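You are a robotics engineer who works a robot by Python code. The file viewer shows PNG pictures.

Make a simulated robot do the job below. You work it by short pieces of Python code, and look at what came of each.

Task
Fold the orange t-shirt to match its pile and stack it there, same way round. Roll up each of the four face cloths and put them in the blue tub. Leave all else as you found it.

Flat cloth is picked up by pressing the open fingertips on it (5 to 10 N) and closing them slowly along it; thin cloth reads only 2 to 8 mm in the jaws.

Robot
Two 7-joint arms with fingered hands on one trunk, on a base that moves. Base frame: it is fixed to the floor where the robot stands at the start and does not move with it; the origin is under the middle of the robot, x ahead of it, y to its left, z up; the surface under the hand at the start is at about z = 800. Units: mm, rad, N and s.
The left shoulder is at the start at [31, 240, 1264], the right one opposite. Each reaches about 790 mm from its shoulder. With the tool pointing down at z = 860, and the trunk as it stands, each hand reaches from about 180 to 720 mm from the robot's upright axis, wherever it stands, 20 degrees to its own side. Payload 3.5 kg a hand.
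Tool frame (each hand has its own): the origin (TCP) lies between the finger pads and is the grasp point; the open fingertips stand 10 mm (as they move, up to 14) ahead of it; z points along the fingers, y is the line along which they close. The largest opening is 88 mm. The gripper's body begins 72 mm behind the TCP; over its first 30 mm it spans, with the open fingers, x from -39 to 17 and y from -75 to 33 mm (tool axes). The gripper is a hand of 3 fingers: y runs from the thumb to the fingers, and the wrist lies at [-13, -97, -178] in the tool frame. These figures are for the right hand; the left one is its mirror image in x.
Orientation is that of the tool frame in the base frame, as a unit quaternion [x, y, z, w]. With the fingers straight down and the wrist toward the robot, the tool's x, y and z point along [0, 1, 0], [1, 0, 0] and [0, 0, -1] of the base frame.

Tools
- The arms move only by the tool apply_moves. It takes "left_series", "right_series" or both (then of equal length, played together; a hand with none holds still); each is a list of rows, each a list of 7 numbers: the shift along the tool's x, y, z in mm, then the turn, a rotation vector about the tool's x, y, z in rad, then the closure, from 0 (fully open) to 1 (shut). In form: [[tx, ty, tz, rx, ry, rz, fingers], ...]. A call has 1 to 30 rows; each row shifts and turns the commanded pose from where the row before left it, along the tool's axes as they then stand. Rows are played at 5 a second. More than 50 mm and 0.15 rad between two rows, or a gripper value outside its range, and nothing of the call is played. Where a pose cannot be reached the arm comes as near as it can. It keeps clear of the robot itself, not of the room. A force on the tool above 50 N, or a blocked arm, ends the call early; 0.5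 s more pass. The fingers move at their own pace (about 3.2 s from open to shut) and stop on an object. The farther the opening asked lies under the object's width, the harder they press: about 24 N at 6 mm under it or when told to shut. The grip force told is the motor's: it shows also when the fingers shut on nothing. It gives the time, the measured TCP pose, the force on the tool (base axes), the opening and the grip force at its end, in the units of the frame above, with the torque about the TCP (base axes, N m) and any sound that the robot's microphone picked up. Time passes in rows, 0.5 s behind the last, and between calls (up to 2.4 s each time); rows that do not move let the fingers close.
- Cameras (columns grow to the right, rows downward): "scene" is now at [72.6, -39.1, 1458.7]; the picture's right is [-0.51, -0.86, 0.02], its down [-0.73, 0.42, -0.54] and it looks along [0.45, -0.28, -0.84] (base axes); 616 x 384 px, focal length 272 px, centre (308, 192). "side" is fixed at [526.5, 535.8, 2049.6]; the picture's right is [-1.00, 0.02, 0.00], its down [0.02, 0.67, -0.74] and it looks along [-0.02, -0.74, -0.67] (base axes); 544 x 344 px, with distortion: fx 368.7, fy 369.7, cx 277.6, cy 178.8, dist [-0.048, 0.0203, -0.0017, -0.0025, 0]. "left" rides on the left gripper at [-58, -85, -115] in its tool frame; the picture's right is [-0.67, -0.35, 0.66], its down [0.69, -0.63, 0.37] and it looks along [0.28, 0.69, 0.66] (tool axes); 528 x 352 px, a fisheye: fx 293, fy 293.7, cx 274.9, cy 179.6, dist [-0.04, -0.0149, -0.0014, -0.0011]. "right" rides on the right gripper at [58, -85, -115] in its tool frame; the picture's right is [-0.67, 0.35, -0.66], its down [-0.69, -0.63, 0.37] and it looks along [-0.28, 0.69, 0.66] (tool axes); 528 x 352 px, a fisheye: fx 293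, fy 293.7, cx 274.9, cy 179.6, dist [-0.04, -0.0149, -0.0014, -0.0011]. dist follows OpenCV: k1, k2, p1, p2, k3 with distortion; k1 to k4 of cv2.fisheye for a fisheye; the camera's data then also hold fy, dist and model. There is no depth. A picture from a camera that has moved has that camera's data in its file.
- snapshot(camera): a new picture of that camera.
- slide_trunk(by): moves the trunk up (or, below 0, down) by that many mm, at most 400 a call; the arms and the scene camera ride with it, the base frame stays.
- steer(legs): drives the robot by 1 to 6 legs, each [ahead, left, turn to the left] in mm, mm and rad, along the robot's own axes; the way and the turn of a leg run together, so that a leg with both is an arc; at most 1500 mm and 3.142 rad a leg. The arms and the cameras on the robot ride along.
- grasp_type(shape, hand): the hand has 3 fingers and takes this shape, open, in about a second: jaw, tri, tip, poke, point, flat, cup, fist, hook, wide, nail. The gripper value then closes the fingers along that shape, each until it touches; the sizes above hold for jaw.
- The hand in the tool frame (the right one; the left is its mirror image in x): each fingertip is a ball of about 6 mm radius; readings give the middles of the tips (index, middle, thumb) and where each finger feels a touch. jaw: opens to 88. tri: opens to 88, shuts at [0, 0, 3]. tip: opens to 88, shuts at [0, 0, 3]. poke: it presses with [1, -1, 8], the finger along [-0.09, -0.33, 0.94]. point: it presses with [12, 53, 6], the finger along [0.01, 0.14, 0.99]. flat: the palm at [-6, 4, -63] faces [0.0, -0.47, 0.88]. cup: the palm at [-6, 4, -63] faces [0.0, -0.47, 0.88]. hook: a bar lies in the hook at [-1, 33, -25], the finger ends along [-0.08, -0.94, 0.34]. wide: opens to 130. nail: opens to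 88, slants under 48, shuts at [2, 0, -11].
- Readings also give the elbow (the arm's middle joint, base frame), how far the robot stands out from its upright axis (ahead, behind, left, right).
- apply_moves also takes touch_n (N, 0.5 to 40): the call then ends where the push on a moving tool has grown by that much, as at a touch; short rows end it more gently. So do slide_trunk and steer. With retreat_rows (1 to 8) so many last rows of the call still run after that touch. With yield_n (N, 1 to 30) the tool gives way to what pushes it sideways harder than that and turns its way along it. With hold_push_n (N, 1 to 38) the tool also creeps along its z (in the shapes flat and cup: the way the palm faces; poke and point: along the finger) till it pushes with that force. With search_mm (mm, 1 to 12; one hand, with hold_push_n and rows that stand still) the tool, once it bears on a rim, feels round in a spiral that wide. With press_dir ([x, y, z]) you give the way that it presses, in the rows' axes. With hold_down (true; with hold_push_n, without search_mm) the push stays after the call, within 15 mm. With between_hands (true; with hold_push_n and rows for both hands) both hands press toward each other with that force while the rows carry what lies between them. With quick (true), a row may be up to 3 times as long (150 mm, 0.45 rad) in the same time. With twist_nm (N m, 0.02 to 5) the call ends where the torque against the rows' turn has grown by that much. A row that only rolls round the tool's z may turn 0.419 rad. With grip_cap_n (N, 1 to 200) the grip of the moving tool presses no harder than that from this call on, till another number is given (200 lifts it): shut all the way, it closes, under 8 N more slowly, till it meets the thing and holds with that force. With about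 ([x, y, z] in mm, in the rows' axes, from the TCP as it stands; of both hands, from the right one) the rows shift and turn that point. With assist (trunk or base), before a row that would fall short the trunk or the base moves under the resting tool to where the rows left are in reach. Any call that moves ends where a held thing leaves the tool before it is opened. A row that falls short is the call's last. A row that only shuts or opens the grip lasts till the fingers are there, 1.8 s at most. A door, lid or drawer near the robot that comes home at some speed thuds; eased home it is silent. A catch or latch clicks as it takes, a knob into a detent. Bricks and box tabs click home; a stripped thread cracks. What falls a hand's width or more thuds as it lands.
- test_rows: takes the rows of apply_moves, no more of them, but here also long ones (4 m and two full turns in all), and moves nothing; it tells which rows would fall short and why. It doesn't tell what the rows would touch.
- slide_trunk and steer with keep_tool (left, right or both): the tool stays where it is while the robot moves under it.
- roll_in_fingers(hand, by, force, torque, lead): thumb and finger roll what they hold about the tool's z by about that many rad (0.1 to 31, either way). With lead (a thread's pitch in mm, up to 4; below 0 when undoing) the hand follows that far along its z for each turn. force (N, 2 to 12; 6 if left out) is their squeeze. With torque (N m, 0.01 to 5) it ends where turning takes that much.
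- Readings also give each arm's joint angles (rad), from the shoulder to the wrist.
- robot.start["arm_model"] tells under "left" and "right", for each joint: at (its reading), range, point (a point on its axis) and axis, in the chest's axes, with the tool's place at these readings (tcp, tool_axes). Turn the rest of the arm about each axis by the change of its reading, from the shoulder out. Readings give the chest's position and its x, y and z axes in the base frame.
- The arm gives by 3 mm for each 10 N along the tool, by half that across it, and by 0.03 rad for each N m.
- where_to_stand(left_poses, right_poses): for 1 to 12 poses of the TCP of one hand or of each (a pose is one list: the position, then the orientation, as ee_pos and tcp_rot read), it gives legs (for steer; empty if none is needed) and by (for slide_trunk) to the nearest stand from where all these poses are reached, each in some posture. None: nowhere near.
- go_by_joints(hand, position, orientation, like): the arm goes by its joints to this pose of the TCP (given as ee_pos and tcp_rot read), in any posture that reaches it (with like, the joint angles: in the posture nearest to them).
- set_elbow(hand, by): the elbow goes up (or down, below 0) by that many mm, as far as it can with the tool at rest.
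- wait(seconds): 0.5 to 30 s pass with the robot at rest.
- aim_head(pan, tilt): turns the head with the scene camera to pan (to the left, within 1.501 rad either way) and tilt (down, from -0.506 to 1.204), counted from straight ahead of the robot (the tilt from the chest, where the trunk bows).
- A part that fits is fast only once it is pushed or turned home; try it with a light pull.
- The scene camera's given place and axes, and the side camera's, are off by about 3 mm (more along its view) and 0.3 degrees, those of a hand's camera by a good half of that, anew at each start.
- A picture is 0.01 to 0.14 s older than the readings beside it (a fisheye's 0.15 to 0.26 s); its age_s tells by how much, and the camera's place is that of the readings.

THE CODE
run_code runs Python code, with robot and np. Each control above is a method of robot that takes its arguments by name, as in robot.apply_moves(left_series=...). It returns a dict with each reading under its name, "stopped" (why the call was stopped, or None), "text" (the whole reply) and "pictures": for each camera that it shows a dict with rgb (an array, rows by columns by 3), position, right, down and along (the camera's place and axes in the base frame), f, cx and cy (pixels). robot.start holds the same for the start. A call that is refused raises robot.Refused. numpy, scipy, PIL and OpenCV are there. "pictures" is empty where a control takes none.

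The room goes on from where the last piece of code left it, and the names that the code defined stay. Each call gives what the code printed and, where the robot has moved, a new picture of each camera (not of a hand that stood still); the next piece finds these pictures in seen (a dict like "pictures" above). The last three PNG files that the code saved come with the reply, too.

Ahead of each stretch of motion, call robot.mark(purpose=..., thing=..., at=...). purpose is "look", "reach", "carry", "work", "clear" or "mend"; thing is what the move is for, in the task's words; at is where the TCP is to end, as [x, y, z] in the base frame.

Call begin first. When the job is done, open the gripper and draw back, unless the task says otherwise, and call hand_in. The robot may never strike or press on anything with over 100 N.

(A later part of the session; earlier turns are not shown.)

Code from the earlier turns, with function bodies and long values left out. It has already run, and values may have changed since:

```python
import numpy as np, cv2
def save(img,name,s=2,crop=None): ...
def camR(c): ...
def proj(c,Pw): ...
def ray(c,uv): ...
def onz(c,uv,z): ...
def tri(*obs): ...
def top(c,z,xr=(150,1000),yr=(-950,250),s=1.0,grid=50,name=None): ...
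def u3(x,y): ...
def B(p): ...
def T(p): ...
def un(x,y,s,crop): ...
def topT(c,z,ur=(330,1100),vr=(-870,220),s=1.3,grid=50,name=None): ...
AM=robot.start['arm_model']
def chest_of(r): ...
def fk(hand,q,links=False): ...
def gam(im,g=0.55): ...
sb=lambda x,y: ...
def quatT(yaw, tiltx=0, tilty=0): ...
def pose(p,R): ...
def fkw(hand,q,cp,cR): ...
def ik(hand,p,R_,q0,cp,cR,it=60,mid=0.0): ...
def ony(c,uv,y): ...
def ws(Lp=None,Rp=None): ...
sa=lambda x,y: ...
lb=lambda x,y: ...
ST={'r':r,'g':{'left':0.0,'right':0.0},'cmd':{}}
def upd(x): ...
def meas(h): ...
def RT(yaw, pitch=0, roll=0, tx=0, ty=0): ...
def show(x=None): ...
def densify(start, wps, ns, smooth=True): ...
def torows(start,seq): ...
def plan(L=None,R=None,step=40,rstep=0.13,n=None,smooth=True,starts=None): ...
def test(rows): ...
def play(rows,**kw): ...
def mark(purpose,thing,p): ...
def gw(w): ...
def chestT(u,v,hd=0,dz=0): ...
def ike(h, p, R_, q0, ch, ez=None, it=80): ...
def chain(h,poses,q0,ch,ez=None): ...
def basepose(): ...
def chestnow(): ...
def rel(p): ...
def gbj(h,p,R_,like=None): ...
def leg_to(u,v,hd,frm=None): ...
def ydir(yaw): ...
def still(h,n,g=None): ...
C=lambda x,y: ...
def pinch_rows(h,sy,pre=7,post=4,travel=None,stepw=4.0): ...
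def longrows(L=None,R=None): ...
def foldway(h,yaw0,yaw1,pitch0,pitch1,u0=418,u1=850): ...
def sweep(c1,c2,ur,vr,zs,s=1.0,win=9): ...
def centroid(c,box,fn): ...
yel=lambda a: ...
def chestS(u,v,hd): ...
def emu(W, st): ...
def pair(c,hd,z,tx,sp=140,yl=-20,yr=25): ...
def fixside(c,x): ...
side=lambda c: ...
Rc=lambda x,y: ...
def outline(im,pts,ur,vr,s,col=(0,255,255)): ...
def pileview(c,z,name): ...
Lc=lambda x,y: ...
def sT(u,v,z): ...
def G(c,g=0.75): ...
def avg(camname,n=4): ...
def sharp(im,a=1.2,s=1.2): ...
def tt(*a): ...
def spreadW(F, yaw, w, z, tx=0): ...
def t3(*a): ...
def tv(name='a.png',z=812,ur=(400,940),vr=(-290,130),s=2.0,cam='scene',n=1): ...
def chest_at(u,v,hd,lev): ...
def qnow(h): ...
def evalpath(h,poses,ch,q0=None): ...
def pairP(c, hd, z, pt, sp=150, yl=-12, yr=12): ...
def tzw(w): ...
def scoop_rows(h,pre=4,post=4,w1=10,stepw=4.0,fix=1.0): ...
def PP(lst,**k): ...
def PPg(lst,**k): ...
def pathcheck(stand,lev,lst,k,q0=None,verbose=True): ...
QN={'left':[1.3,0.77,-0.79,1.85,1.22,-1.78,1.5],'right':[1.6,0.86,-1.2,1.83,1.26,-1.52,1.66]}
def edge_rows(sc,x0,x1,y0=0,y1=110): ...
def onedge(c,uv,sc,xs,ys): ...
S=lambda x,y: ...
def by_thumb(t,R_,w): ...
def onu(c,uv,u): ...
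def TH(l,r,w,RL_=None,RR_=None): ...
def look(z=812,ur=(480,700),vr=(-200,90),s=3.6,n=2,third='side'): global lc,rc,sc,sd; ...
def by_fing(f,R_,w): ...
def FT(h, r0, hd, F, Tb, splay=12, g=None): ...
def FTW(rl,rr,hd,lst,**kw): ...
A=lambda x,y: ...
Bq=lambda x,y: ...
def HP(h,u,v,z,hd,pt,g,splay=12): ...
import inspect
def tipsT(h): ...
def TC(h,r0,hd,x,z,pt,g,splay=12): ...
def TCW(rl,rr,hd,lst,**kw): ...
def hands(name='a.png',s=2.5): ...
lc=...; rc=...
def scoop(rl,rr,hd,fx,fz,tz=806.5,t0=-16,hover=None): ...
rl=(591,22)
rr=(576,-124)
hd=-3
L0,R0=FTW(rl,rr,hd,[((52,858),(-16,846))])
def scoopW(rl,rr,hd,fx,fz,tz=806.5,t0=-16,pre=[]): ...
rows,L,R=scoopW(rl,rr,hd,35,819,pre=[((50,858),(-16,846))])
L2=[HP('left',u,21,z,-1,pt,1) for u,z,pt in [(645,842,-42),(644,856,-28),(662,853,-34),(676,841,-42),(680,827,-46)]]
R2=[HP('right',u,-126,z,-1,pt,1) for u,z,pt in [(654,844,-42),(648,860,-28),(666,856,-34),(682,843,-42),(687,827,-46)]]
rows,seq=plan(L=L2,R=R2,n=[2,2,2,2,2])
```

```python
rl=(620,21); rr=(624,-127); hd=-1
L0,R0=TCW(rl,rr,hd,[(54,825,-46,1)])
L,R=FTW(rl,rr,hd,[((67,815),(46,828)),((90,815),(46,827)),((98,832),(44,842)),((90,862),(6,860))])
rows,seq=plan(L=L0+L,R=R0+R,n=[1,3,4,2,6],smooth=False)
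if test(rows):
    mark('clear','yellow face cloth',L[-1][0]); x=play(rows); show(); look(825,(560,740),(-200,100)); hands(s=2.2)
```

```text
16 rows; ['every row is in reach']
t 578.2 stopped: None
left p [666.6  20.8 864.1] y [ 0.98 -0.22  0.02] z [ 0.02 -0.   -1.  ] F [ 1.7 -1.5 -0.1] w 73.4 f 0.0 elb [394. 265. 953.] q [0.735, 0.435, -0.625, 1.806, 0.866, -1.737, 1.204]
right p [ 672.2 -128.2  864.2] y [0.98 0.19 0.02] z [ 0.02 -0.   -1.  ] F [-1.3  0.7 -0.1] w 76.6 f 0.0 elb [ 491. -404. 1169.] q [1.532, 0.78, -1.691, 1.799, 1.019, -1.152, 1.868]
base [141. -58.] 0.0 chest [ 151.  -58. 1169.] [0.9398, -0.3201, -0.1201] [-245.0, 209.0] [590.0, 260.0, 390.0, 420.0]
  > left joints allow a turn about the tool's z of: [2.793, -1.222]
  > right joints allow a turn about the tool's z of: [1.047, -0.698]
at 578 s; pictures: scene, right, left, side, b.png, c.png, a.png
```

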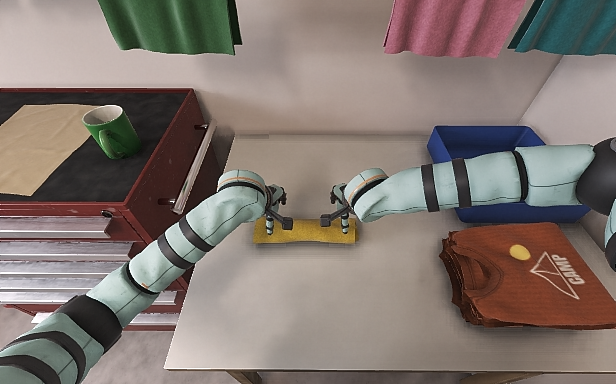

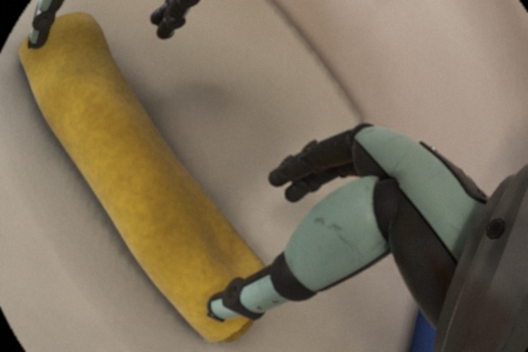

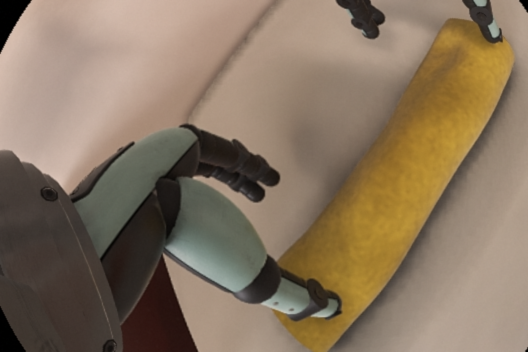

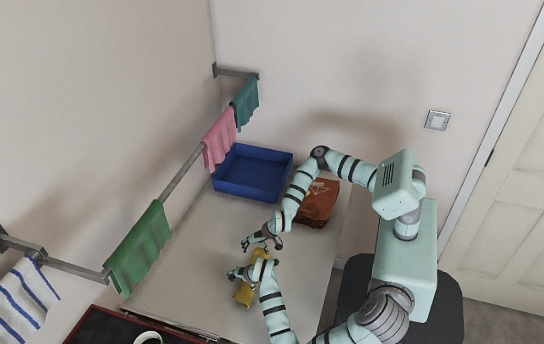

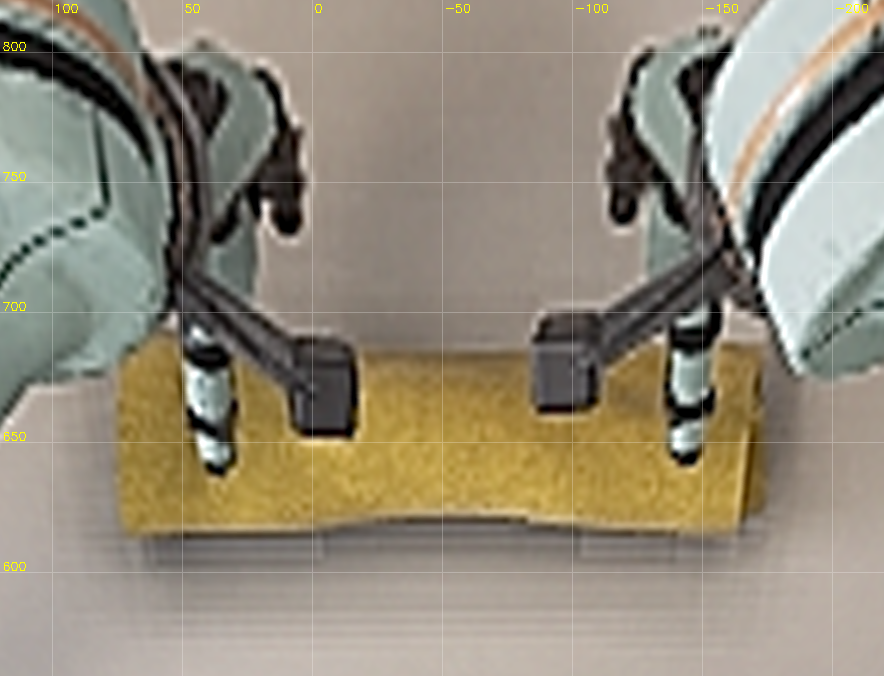

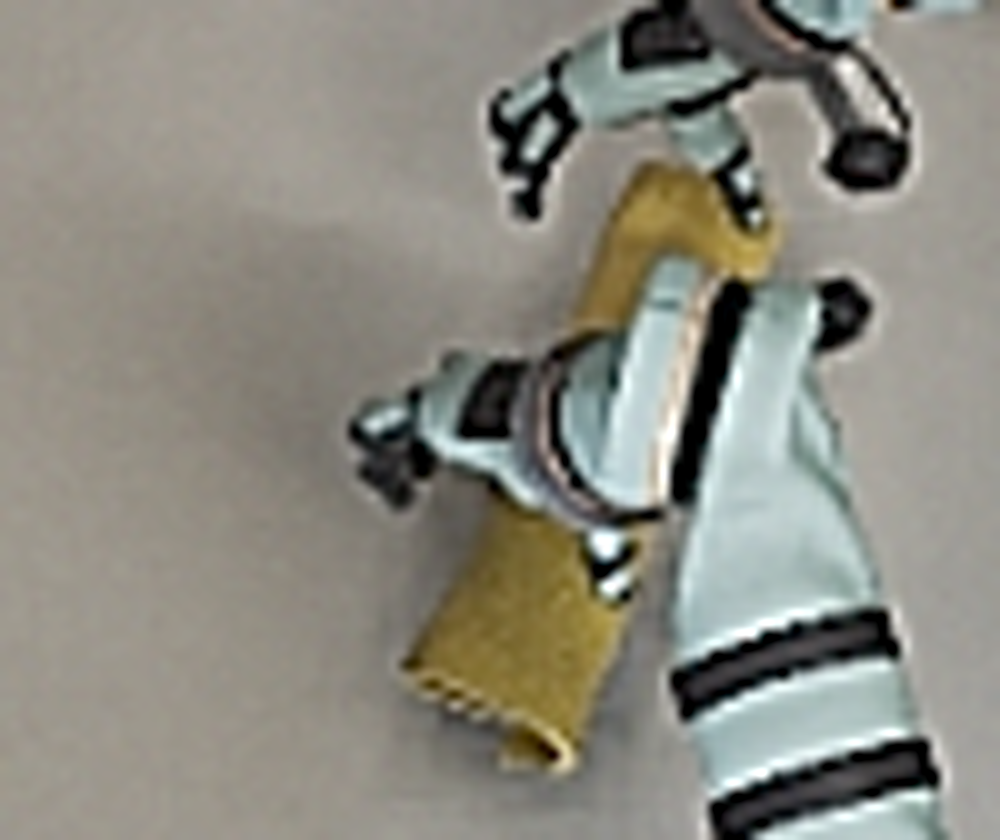

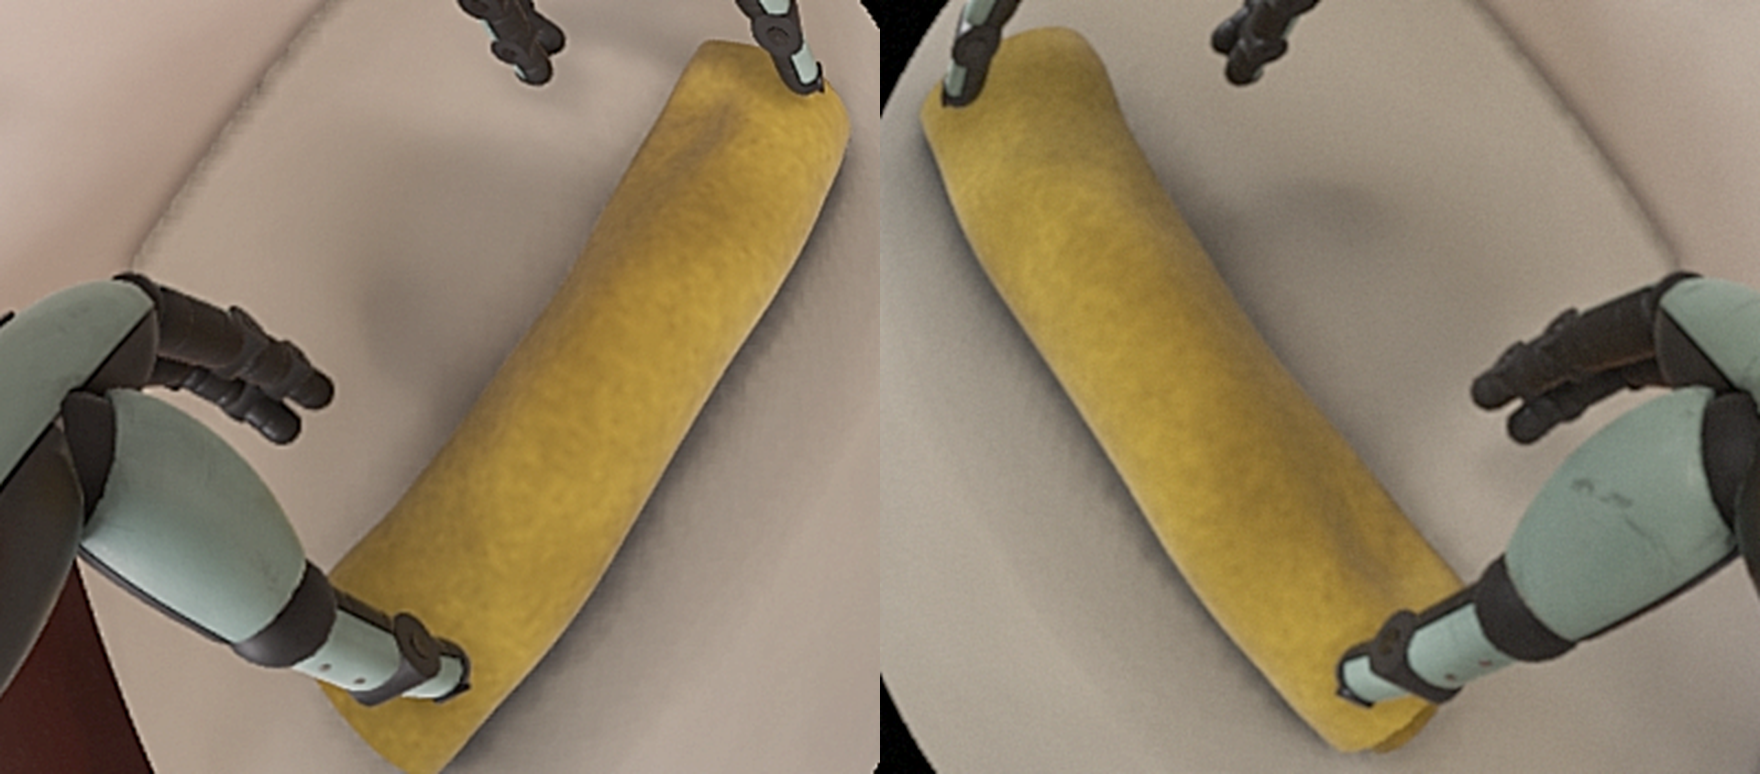

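```python
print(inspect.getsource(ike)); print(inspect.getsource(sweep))
print(np.array(AM['right']['range']).round(2)); print(np.array(AM['left']['range']).round(2))
print(np.array(AM['right']['point']).round(0), AM['right']['tcp'])
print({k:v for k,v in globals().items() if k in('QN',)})
```

```text
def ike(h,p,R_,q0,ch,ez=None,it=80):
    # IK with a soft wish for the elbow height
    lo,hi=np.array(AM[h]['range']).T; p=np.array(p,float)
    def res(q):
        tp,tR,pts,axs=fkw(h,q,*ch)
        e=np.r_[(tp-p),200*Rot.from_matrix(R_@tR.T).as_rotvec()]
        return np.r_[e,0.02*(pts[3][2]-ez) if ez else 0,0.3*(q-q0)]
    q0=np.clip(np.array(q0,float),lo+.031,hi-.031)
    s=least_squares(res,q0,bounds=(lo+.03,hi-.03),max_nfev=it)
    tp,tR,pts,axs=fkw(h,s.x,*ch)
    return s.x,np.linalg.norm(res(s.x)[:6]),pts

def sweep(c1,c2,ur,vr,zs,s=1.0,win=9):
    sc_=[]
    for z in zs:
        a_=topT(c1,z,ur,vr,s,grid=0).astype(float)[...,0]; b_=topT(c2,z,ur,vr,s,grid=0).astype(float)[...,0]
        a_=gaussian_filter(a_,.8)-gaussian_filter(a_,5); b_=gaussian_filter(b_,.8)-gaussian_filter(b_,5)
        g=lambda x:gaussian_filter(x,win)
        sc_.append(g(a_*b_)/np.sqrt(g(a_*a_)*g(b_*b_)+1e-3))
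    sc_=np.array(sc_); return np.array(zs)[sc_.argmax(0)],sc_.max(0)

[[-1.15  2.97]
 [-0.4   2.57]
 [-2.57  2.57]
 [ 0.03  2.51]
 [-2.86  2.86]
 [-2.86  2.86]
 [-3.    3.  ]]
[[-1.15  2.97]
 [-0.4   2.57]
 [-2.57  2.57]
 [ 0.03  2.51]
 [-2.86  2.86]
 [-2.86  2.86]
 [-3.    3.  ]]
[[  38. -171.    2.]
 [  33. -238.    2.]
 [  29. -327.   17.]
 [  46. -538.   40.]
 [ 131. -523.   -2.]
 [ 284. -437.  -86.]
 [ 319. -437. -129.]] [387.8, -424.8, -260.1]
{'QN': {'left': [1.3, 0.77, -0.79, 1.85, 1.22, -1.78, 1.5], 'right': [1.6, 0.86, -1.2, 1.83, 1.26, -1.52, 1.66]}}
at 578 s; pictures: none, as the robot has not moved
```

```python
Z,S=sweep(lc,rc,(600,700),(-110,10),np.arange(800,860,2.),s=1.0,win=6)
print(Z[::10,::20]); print(S[::10,::20].round(1))
print(T(ST['r']['chest position']),ST['r']['chest axes'], chest_at(141,-58,0,-90))
def reach(st,lev,c,hd,z,pt,k,ez=1100):
    ch=chest_at(*st,lev); out=[]
    for i,h in enumerate(('left','right')):
        p,R_,g=pairP(c,hd,z,pt,**k)[i]
        q,e,pts=ike(h,p,R_,QN[h],ch,ez,it=60); out.append((e,q,pts))
    return out
for st in [(145,-420,0),(135,-400,-8),(125,-400,-15)]:
  for lev in (-90,-160,-230):
    s=''
    for pt in (10,25):
        best=None
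        for u in range(720,1000,20):
            o=reach(st,lev,(u,-602),0,828,pt,dict(sp=146))
            if max(o[0][0],o[1][0])>1.5: break
            best=(u,o)
        if best: s+=' | pt%d u%d elbL%s elbR%s'%(pt,best[0],best[1][0][2][3].round(0),best[1][1][2][3].round(0))+' fail:%s'%('L' if o[0][0]>1.5 else 'R')
        else: s+=' | pt%d none %s'%(pt,[round(a[0]) for a in o])
    print(st,lev,s)
```

```text
[[824. 822. 824. 838. 828. 826.]
 [850. 828. 830. 834. 834. 828.]
 [842. 838. 838. 842. 844. 836.]
 [842. 842. 846. 846. 858. 838.]
 [842. 844. 846. 846. 858. 842.]
 [842. 844. 846. 846. 844. 842.]
 [800. 800. 818. 824. 824. 820.]
 [800. 800. 836. 838. 830. 828.]
 [848. 800. 828. 840. 830. 830.]
 [850. 814. 812. 838. 830. 830.]]
[[1.  0.9 0.9 0.9 0.9 0.9]
 [0.9 0.9 0.9 0.8 0.9 0.8]
 [0.9 0.9 0.9 0.8 0.8 0.8]
 [0.9 0.9 0.8 0.6 0.9 0.8]
 [0.9 0.9 0.8 0.6 0.8 0.8]
 [0.9 0.9 0.8 0.8 0.8 0.8]
 [0.9 0.9 0.9 0.9 0.9 0.8]
 [0.9 0.9 0.9 1.  1.  1. ]
 [1.  0.9 0.9 1.  1.  1. ]
 [1.  0.9 0.9 1.  1.  1. ]]
[ 151.24438935  -58.42657521 1169.        ] [[0.9398, -0.3201, -0.1201], [0.3224, 0.9466, 0.0], [0.1136, -0.0388, 0.9928]] (array([ 155.5,  -58. , 1169. ]), array([[ 0.99200495,  0.        ,  0.12619897],
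       [ 0.        ,  1.        ,  0.        ],
       [-0.12619897,  0.        ,  0.99200495]]))
(145, -420, 0) -90  | pt10 u800 elbL[ 468. -328. 1088.] elbR[ 448. -836. 1100.] fail:L | pt25 u820 elbL[ 459. -334. 1074.] elbR[ 449. -833. 1098.] fail:L
(145, -420, 0) -160  | pt10 u840 elbL[ 522. -313. 1089.] elbR[ 488. -837. 1099.] fail:L | pt25 u880 elbL[ 508. -326. 1041.] elbR[ 501. -819. 1097.] fail:L
(145, -420, 0) -230  | pt10 u900 elbL[ 541. -338. 1020.] elbR[ 529. -810. 1086.] fail:L | pt25 u920 elbL[ 545. -330. 1039.] elbR[ 530. -807. 1089.] fail:L
(135, -400, -8) -90  | pt10 u820 elbL[ 476. -339. 1081.] elbR[ 440. -766. 1099.] fail:L | pt25 u840 elbL[ 467. -340. 1061.] elbR[ 439. -765. 1093.] fail:L
(135, -400, -8) -160  | pt10 u860 elbL[ 544. -308. 1084.] elbR[ 480. -771. 1096.] fail:L | pt25 u900 elbL[ 528. -329. 1045.] elbR[ 489. -747. 1082.] fail:L
(135, -400, -8) -230  | pt10 u920 elbL[ 567. -329. 1024.] elbR[ 522. -742. 1057.] fail:L | pt25 u940 elbL[ 568. -326. 1041.] elbR[ 521. -737. 1069.] fail:L
(125, -400, -15) -90  | pt10 u800 elbL[ 538. -271. 1098.] elbR[ 413. -733. 1094.] fail:R | pt25 u820 elbL[ 533. -285. 1097.] elbR[ 408. -737. 1083.] fail:R
(125, -400, -15) -160  | pt10 u860 elbL[ 576. -286. 1096.] elbR[ 461. -700. 1062.] fail:R | pt25 u880 elbL[ 572. -298. 1095.] elbR[ 456. -724. 1058.] fail:R
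(125, -400, -15) -230  | pt10 u900 elbL[ 595. -301. 1092.] elbR[ 495. -703. 1033.] fail:R | pt25 u920 elbL[ 596. -304. 1085.] elbR[ 490. -726. 1042.] fail:R
at 578 s; pictures: none, as the robot has not moved
```

```python
def reach2(st,lev,c,hd,z,pt,k,q0=None,ez=(None,None)):
    ch=chest_at(*st,lev); out=[]
    for i,h in enumerate(('left','right')):
        p,R_,g=pairP(c,hd,z,pt,**k)[i]
        q,e,pts=ike(h,p,R_,(q0 or {}).get(h,QS[h]),ch,ez[i],it=60); out.append((e,q,pts))
    return out
QS={'left':[1.17,.2,-.5,.9,.9,-1.6,1.0],'right':[1.45,.4,-1.5,.9,1.2,-1.0,1.5]}
for st in [(135,-350,-8),(125,-350,-14),(125,-370,-14),(120,-385,-18),(120,-360,-18)]:
  for lev in (-160,-230):
    s=''
    for pt in (25,33):
        best=None
        for u in range(800,1000,10):
            o=reach2(st,lev,(u,-595),0,826,pt,dict(sp=140))
            if max(o[0][0],o[1][0])>1.0 or min(o[0][1][3],o[1][1][3])<0.3: break
            best=(u,o)
        if best: s+=' | pt%d u%d q4 %.1f %.1f elbR%s wrR%s'%(pt,best[0],best[1][0][1][3],best[1][1][1][3],best[1][1][2][3].round(0),best[1][1][2][5].round(0))
    print(st,lev,s)
```

```text
(135, -350, -8) -160  | pt25 u860 q4 0.5 1.1 elbR[ 443. -774. 1048.] wrR[ 701. -698.  948.] | pt33 u870 q4 0.4 1.1 elbR[ 429. -773. 1001.] wrR[ 696. -698.  925.]
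(135, -350, -8) -230  | pt25 u920 q4 0.4 1.0 elbR[ 485. -767.  985.] wrR[ 761. -698.  948.] | pt33 u930 q4 0.4 1.0 elbR[ 485. -768.  990.] wrR[ 756. -698.  925.]
(125, -350, -14) -160  | pt25 u880 q4 0.6 0.5 elbR[ 441. -699. 1013.] wrR[ 721. -698.  948.] | pt33 u890 q4 0.5 0.5 elbR[ 446. -695. 1024.] wrR[ 716. -698.  925.]
(125, -350, -14) -230  | pt25 u930 q4 0.6 0.5 elbR[ 485. -696.  972.] wrR[ 771. -698.  948.] | pt33 u940 q4 0.7 0.5 elbR[ 481. -703.  962.] wrR[ 766. -698.  925.]
(125, -370, -14) -160  | pt25 u890 q4 0.6 0.4 elbR[ 452. -685. 1014.] wrR[ 731. -698.  948.] | pt33 u900 q4 0.6 0.3 elbR[ 456. -675. 1020.] wrR[ 726. -698.  925.]
(125, -370, -14) -230  | pt25 u930 q4 0.8 0.6 elbR[ 486. -715.  975.] wrR[ 771. -698.  948.] | pt33 u950 q4 0.7 0.4 elbR[ 491. -685.  963.] wrR[ 776. -698.  925.]
(120, -385, -18) -160  | pt25 u870 q4 1.0 0.4 elbR[ 432. -691. 1016.] wrR[ 711. -698.  948.] | pt33 u870 q4 1.1 0.6 elbR[ 424. -723. 1015.] wrR[ 696. -698.  925.]
(120, -385, -18) -230  | pt25 u910 q4 1.1 0.5 elbR[ 467. -722.  977.] wrR[ 751. -698.  948.] | pt33 u930 q4 1.1 0.3 elbR[ 472. -687.  966.] wrR[ 756. -698.  925.]
(120, -360, -18) -160  | pt25 u860 q4 1.0 0.5 elbR[ 422. -705. 1015.] wrR[ 701. -698.  948.] | pt33 u870 q4 0.9 0.5 elbR[ 425. -700. 1022.] wrR[ 696. -698.  925.]
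(120, -360, -18) -230  | pt25 u910 q4 1.0 0.5 elbR[ 465. -700.  974.] wrR[ 751. -698.  948.] | pt33 u920 q4 1.0 0.5 elbR[ 462. -708.  965.] wrR[ 746. -698.  925.]
at 578 s; pictures: none, as the robot has not moved
```

```python
rl=(617,27); rr=(617,-113); hd=0
L,R=FTW(rl,rr,hd,[((83,850),(-13,846)),((82,812),(-14,807.3))])
print([round(88*(1-a[2]),1) for a in L])
rows,seq=plan(L=L,R=R,n=[2,3],smooth=False)
if test(rows):
    mark('reach','yellow face cloth',L[-1][0]); x=play(rows); show()
    rows={h:[[0,0,0,0,0,0,gw(w)] for w in (76,66,56,46,36,26,16)]+[[0,0,0,0,0,0,1.0]]*3 for h in ('left','right')}
    x=play(rows,grip_cap_n=5); show(); look(825,(560,740),(-200,100)); hands(s=2.2)
```

```text
[86.2, 86.3]
5 rows; ['every row is in reach']
t 579.7 stopped: None
left p [650.9  27.1 812.7] y [ 0.98 -0.21  0.05] z [ 0.05  0.   -1.  ] F [-0.8 -0.4  2. ] w 80.0 f 0.0 elb [365. 277. 935.] q [0.625, 0.452, -0.695, 1.796, 0.684, -1.557, 1.178]
right p [ 650.8 -112.7  813.2] y [0.98 0.21 0.05] z [ 0.05  0.   -1.  ] F [-2.1 -0.1  1. ] w 82.4 f 0.0 elb [ 491. -391. 1128.] q [1.422, 0.691, -1.721, 1.778, 0.833, -1.19, 1.991]
base [141. -58.] 0.0 chest [ 151.  -58. 1170.] [0.9398, -0.3201, -0.1192] [-245.0, 209.0] [570.0, 260.0, 400.0, 400.0]
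  > left joints allow a turn about the tool's z of: [4.887, -1.222]
  > right joints allow a turn about the tool's z of: [1.047, -2.967]
t 584.1 stopped: None
left p [650.9  27.  812.6] y [ 0.98 -0.21  0.05] z [ 0.05  0.   -1.  ] F [-1.  -0.7  2.8] w 23.2 f 5.4 elb [365. 277. 935.] q [0.625, 0.452, -0.695, 1.796, 0.682, -1.555, 1.178]
right p [ 650.9 -112.8  813.6] y [0.98 0.21 0.05] z [ 0.05  0.   -1.  ] F [-1.9  0.4  1.4] w 26.7 f 5.0 elb [ 491. -391. 1128.] q [1.422, 0.693, -1.719, 1.778, 0.833, -1.19, 1.991]
base [141. -58.] 0.0 chest [ 151.  -58. 1170.] [0.9399, -0.3201, -0.1191] [-245.0, 209.0] [560.0, 260.0, 400.0, 400.0]
  > left_mean force: [-1.34, -0.03, 2.27]
  > right_mean force: [-1.88, 0.79, 1.16]
  > left joints allow a turn about the tool's z of: [4.887, -1.222]
  > right joints allow a turn about the tool's z of: [1.047, -2.967]
at 585 s; pictures: scene, right, left, side, b.png, c.png, a.png
```

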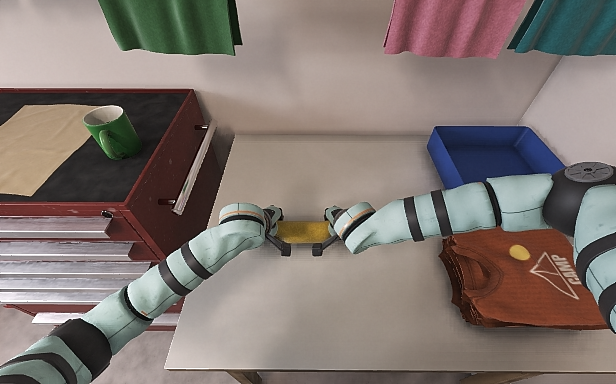

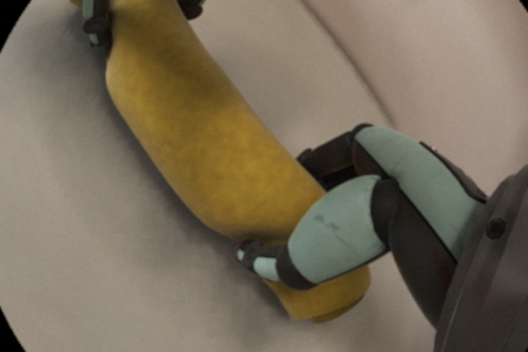

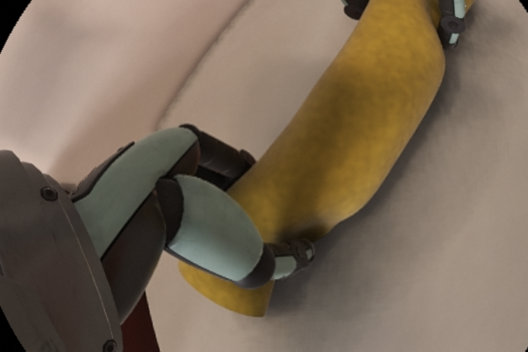

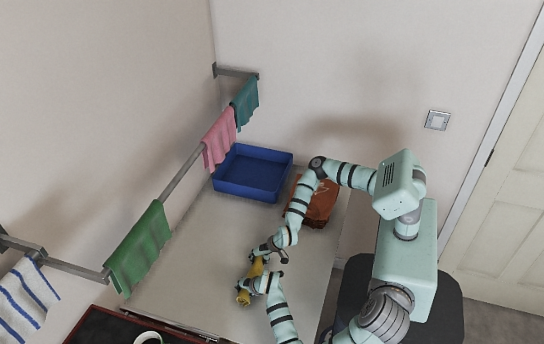

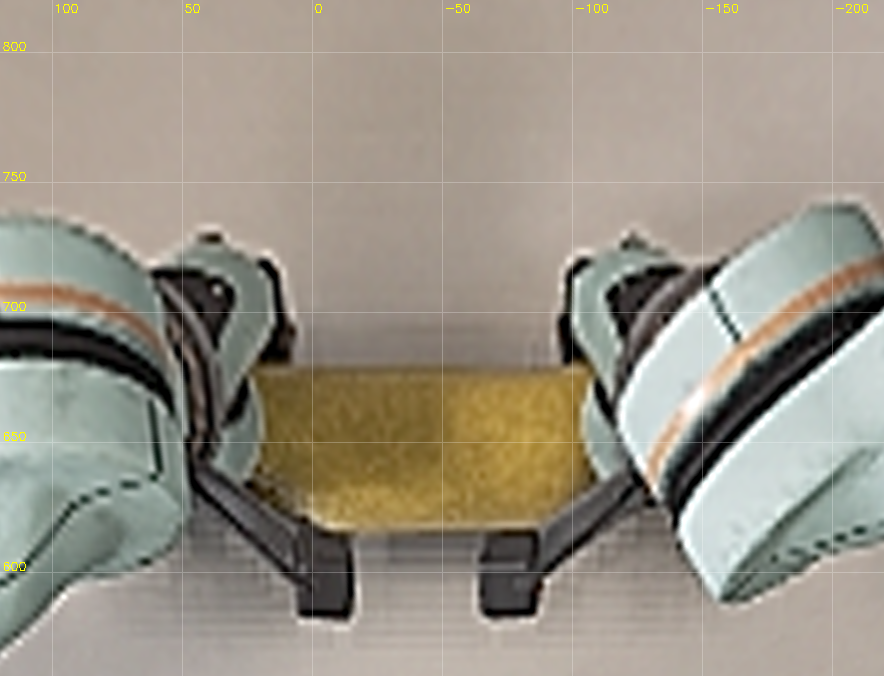

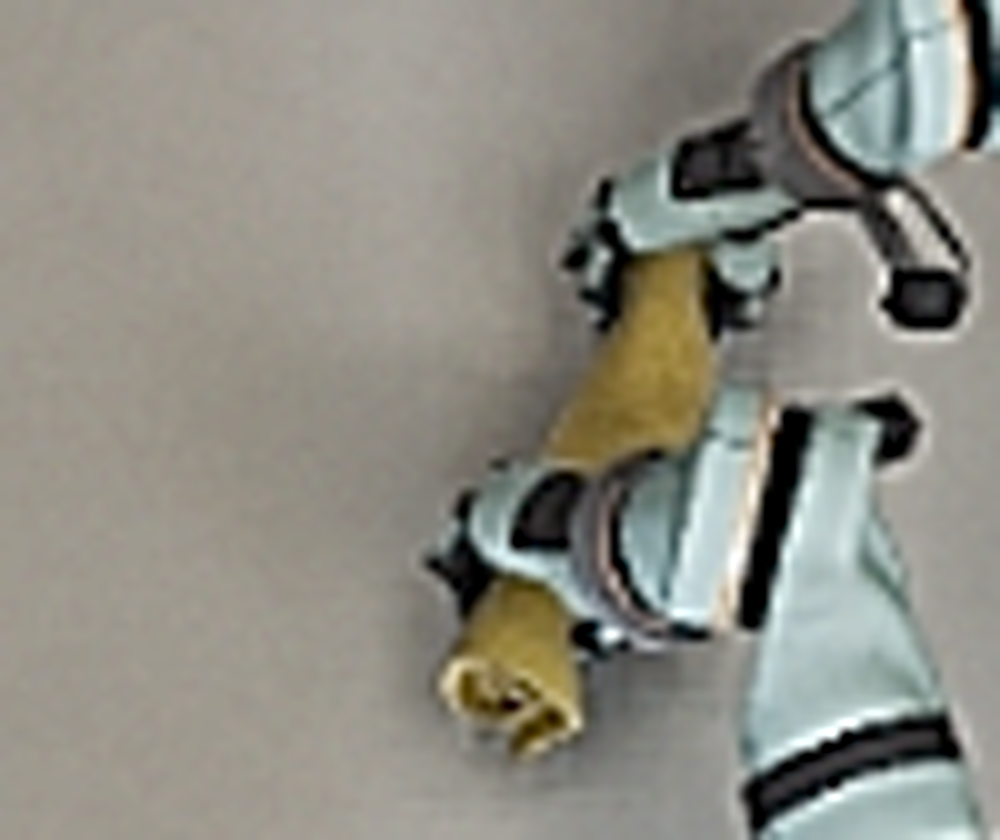

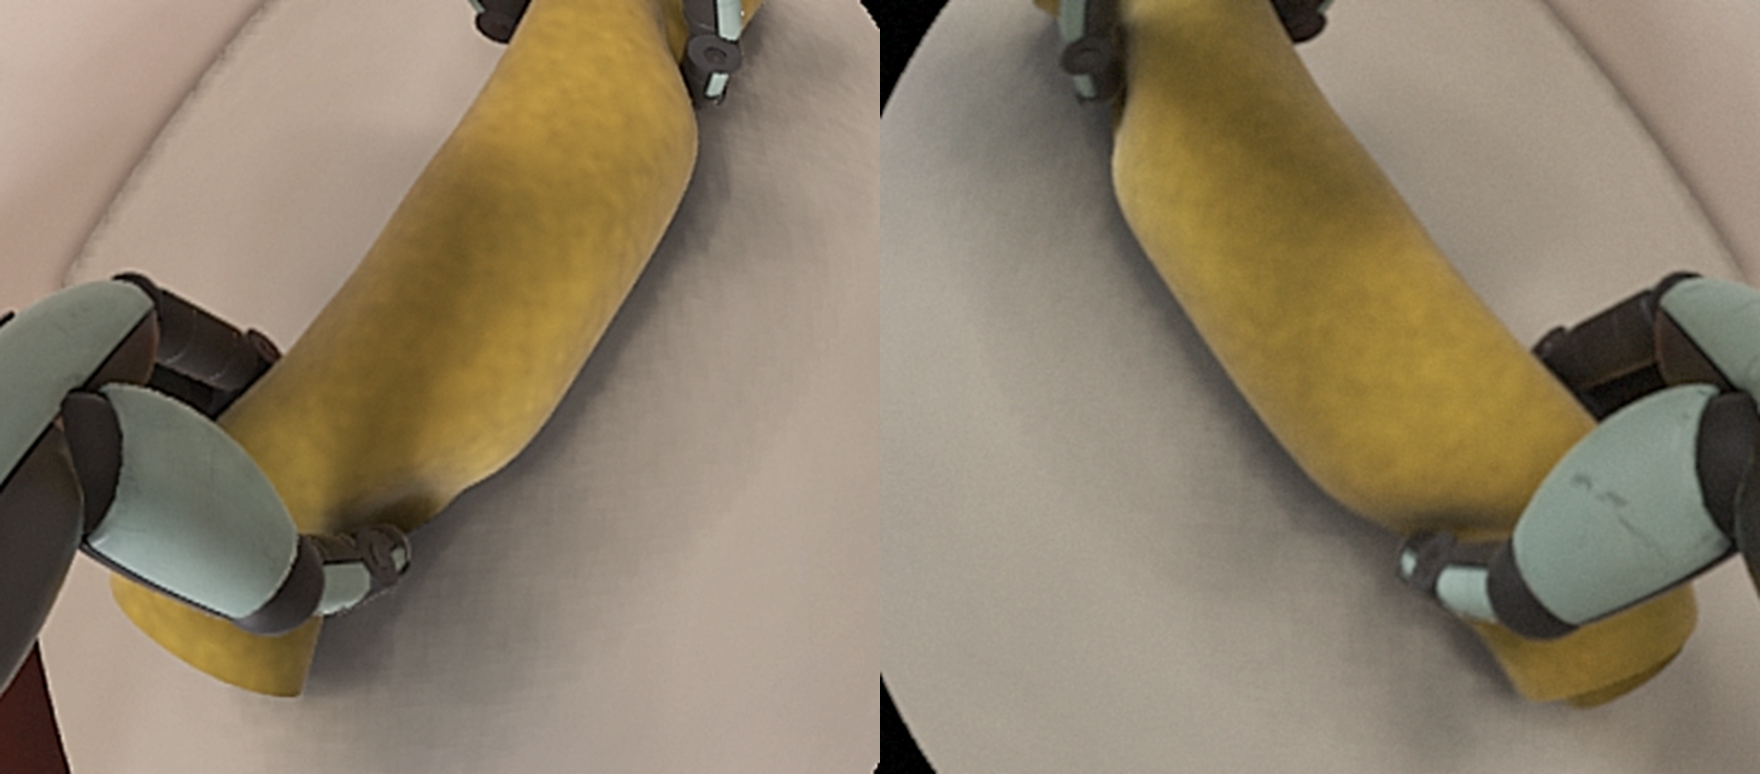

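```python
import inspect
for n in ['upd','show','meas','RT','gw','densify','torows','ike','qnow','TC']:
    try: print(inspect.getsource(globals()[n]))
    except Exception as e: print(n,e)
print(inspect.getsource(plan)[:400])
print(ST['r']['text'])
sc=avg('scene',2); sd=avg('side',2); lc=avg('left',2); rc=avg('right',2)
save(gam(sharp(sc['rgb'],.6),0.8),'a.png',2.5)
save(gam(sharp(sd['rgb'],.6),0.8),'b.png',2.8)
hands('c.png',2.0)
```

```text
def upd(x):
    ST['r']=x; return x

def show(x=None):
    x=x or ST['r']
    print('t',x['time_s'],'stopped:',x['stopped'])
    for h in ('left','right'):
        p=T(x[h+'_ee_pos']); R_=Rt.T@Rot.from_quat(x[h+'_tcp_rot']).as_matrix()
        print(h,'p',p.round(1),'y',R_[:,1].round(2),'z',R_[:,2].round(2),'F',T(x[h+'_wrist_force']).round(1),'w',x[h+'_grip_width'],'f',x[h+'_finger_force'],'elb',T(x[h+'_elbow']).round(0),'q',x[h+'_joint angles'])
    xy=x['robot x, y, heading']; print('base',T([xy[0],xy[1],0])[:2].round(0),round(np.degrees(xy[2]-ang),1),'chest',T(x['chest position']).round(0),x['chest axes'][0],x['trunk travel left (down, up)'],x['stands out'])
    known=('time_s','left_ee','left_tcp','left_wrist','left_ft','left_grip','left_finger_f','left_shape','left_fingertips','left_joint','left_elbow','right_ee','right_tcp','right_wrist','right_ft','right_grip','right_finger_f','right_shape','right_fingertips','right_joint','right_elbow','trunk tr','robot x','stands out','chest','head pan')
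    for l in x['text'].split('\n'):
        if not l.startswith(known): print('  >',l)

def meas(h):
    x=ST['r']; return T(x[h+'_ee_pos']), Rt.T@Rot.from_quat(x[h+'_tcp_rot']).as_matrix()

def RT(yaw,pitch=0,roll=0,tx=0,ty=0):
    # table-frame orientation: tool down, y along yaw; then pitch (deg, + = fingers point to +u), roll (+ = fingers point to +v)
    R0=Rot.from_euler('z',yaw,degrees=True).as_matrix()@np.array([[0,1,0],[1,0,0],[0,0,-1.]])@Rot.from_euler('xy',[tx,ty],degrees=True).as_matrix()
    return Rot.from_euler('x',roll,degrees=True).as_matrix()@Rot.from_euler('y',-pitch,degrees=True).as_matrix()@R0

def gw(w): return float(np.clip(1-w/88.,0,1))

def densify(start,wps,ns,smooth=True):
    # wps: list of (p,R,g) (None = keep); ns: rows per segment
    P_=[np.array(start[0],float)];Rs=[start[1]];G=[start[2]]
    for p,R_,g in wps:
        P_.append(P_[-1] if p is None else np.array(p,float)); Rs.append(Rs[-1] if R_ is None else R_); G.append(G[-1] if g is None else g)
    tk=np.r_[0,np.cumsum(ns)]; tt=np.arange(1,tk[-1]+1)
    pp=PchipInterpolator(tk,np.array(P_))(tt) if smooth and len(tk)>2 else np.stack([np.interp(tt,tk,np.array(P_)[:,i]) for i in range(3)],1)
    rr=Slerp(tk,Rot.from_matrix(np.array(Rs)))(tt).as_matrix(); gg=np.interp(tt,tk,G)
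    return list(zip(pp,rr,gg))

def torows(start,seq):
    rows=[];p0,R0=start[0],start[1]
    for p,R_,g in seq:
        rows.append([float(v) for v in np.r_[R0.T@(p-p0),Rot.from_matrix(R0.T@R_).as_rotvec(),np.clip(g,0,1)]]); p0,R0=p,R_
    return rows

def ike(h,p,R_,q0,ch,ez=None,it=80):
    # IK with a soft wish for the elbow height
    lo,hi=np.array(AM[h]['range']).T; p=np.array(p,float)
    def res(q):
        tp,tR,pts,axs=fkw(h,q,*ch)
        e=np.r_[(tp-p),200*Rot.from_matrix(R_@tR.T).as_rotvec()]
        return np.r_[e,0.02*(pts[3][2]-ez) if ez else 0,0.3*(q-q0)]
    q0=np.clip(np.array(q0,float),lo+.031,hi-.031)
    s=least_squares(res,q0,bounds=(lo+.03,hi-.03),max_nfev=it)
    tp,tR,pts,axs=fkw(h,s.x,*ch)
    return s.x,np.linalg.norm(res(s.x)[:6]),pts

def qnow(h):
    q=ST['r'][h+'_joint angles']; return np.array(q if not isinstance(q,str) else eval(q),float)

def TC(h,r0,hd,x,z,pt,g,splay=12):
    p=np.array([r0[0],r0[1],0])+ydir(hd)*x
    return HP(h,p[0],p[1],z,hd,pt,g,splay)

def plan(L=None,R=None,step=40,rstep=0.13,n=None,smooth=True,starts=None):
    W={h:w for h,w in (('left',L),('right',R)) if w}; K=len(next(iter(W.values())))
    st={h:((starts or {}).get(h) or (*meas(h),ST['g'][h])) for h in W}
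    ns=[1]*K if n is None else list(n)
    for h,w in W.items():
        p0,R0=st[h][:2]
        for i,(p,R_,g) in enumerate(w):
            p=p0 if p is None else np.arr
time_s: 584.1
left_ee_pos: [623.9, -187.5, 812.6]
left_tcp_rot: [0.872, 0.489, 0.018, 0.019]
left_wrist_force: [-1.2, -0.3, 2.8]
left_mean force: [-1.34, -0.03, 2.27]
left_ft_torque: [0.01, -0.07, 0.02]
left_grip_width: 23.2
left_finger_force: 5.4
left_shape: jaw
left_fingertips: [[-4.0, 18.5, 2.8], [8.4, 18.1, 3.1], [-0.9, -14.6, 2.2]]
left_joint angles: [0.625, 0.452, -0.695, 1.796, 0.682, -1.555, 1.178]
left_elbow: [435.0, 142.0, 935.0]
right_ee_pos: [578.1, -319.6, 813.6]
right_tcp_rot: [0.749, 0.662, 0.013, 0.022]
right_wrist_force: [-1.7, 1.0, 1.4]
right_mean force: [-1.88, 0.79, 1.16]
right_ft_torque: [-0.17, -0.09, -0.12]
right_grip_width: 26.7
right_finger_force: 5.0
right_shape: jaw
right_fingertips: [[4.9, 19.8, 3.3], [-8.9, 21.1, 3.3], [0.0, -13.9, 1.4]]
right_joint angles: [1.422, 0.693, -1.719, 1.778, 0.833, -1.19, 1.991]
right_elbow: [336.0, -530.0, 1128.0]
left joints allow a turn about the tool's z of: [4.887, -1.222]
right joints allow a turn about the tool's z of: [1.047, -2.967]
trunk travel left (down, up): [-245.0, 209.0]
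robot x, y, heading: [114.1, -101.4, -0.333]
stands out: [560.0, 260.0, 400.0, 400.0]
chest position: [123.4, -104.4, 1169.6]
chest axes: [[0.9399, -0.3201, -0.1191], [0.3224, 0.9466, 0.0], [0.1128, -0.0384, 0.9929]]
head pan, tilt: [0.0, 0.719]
at 585 s; pictures: a.png, b.png, c.png
```

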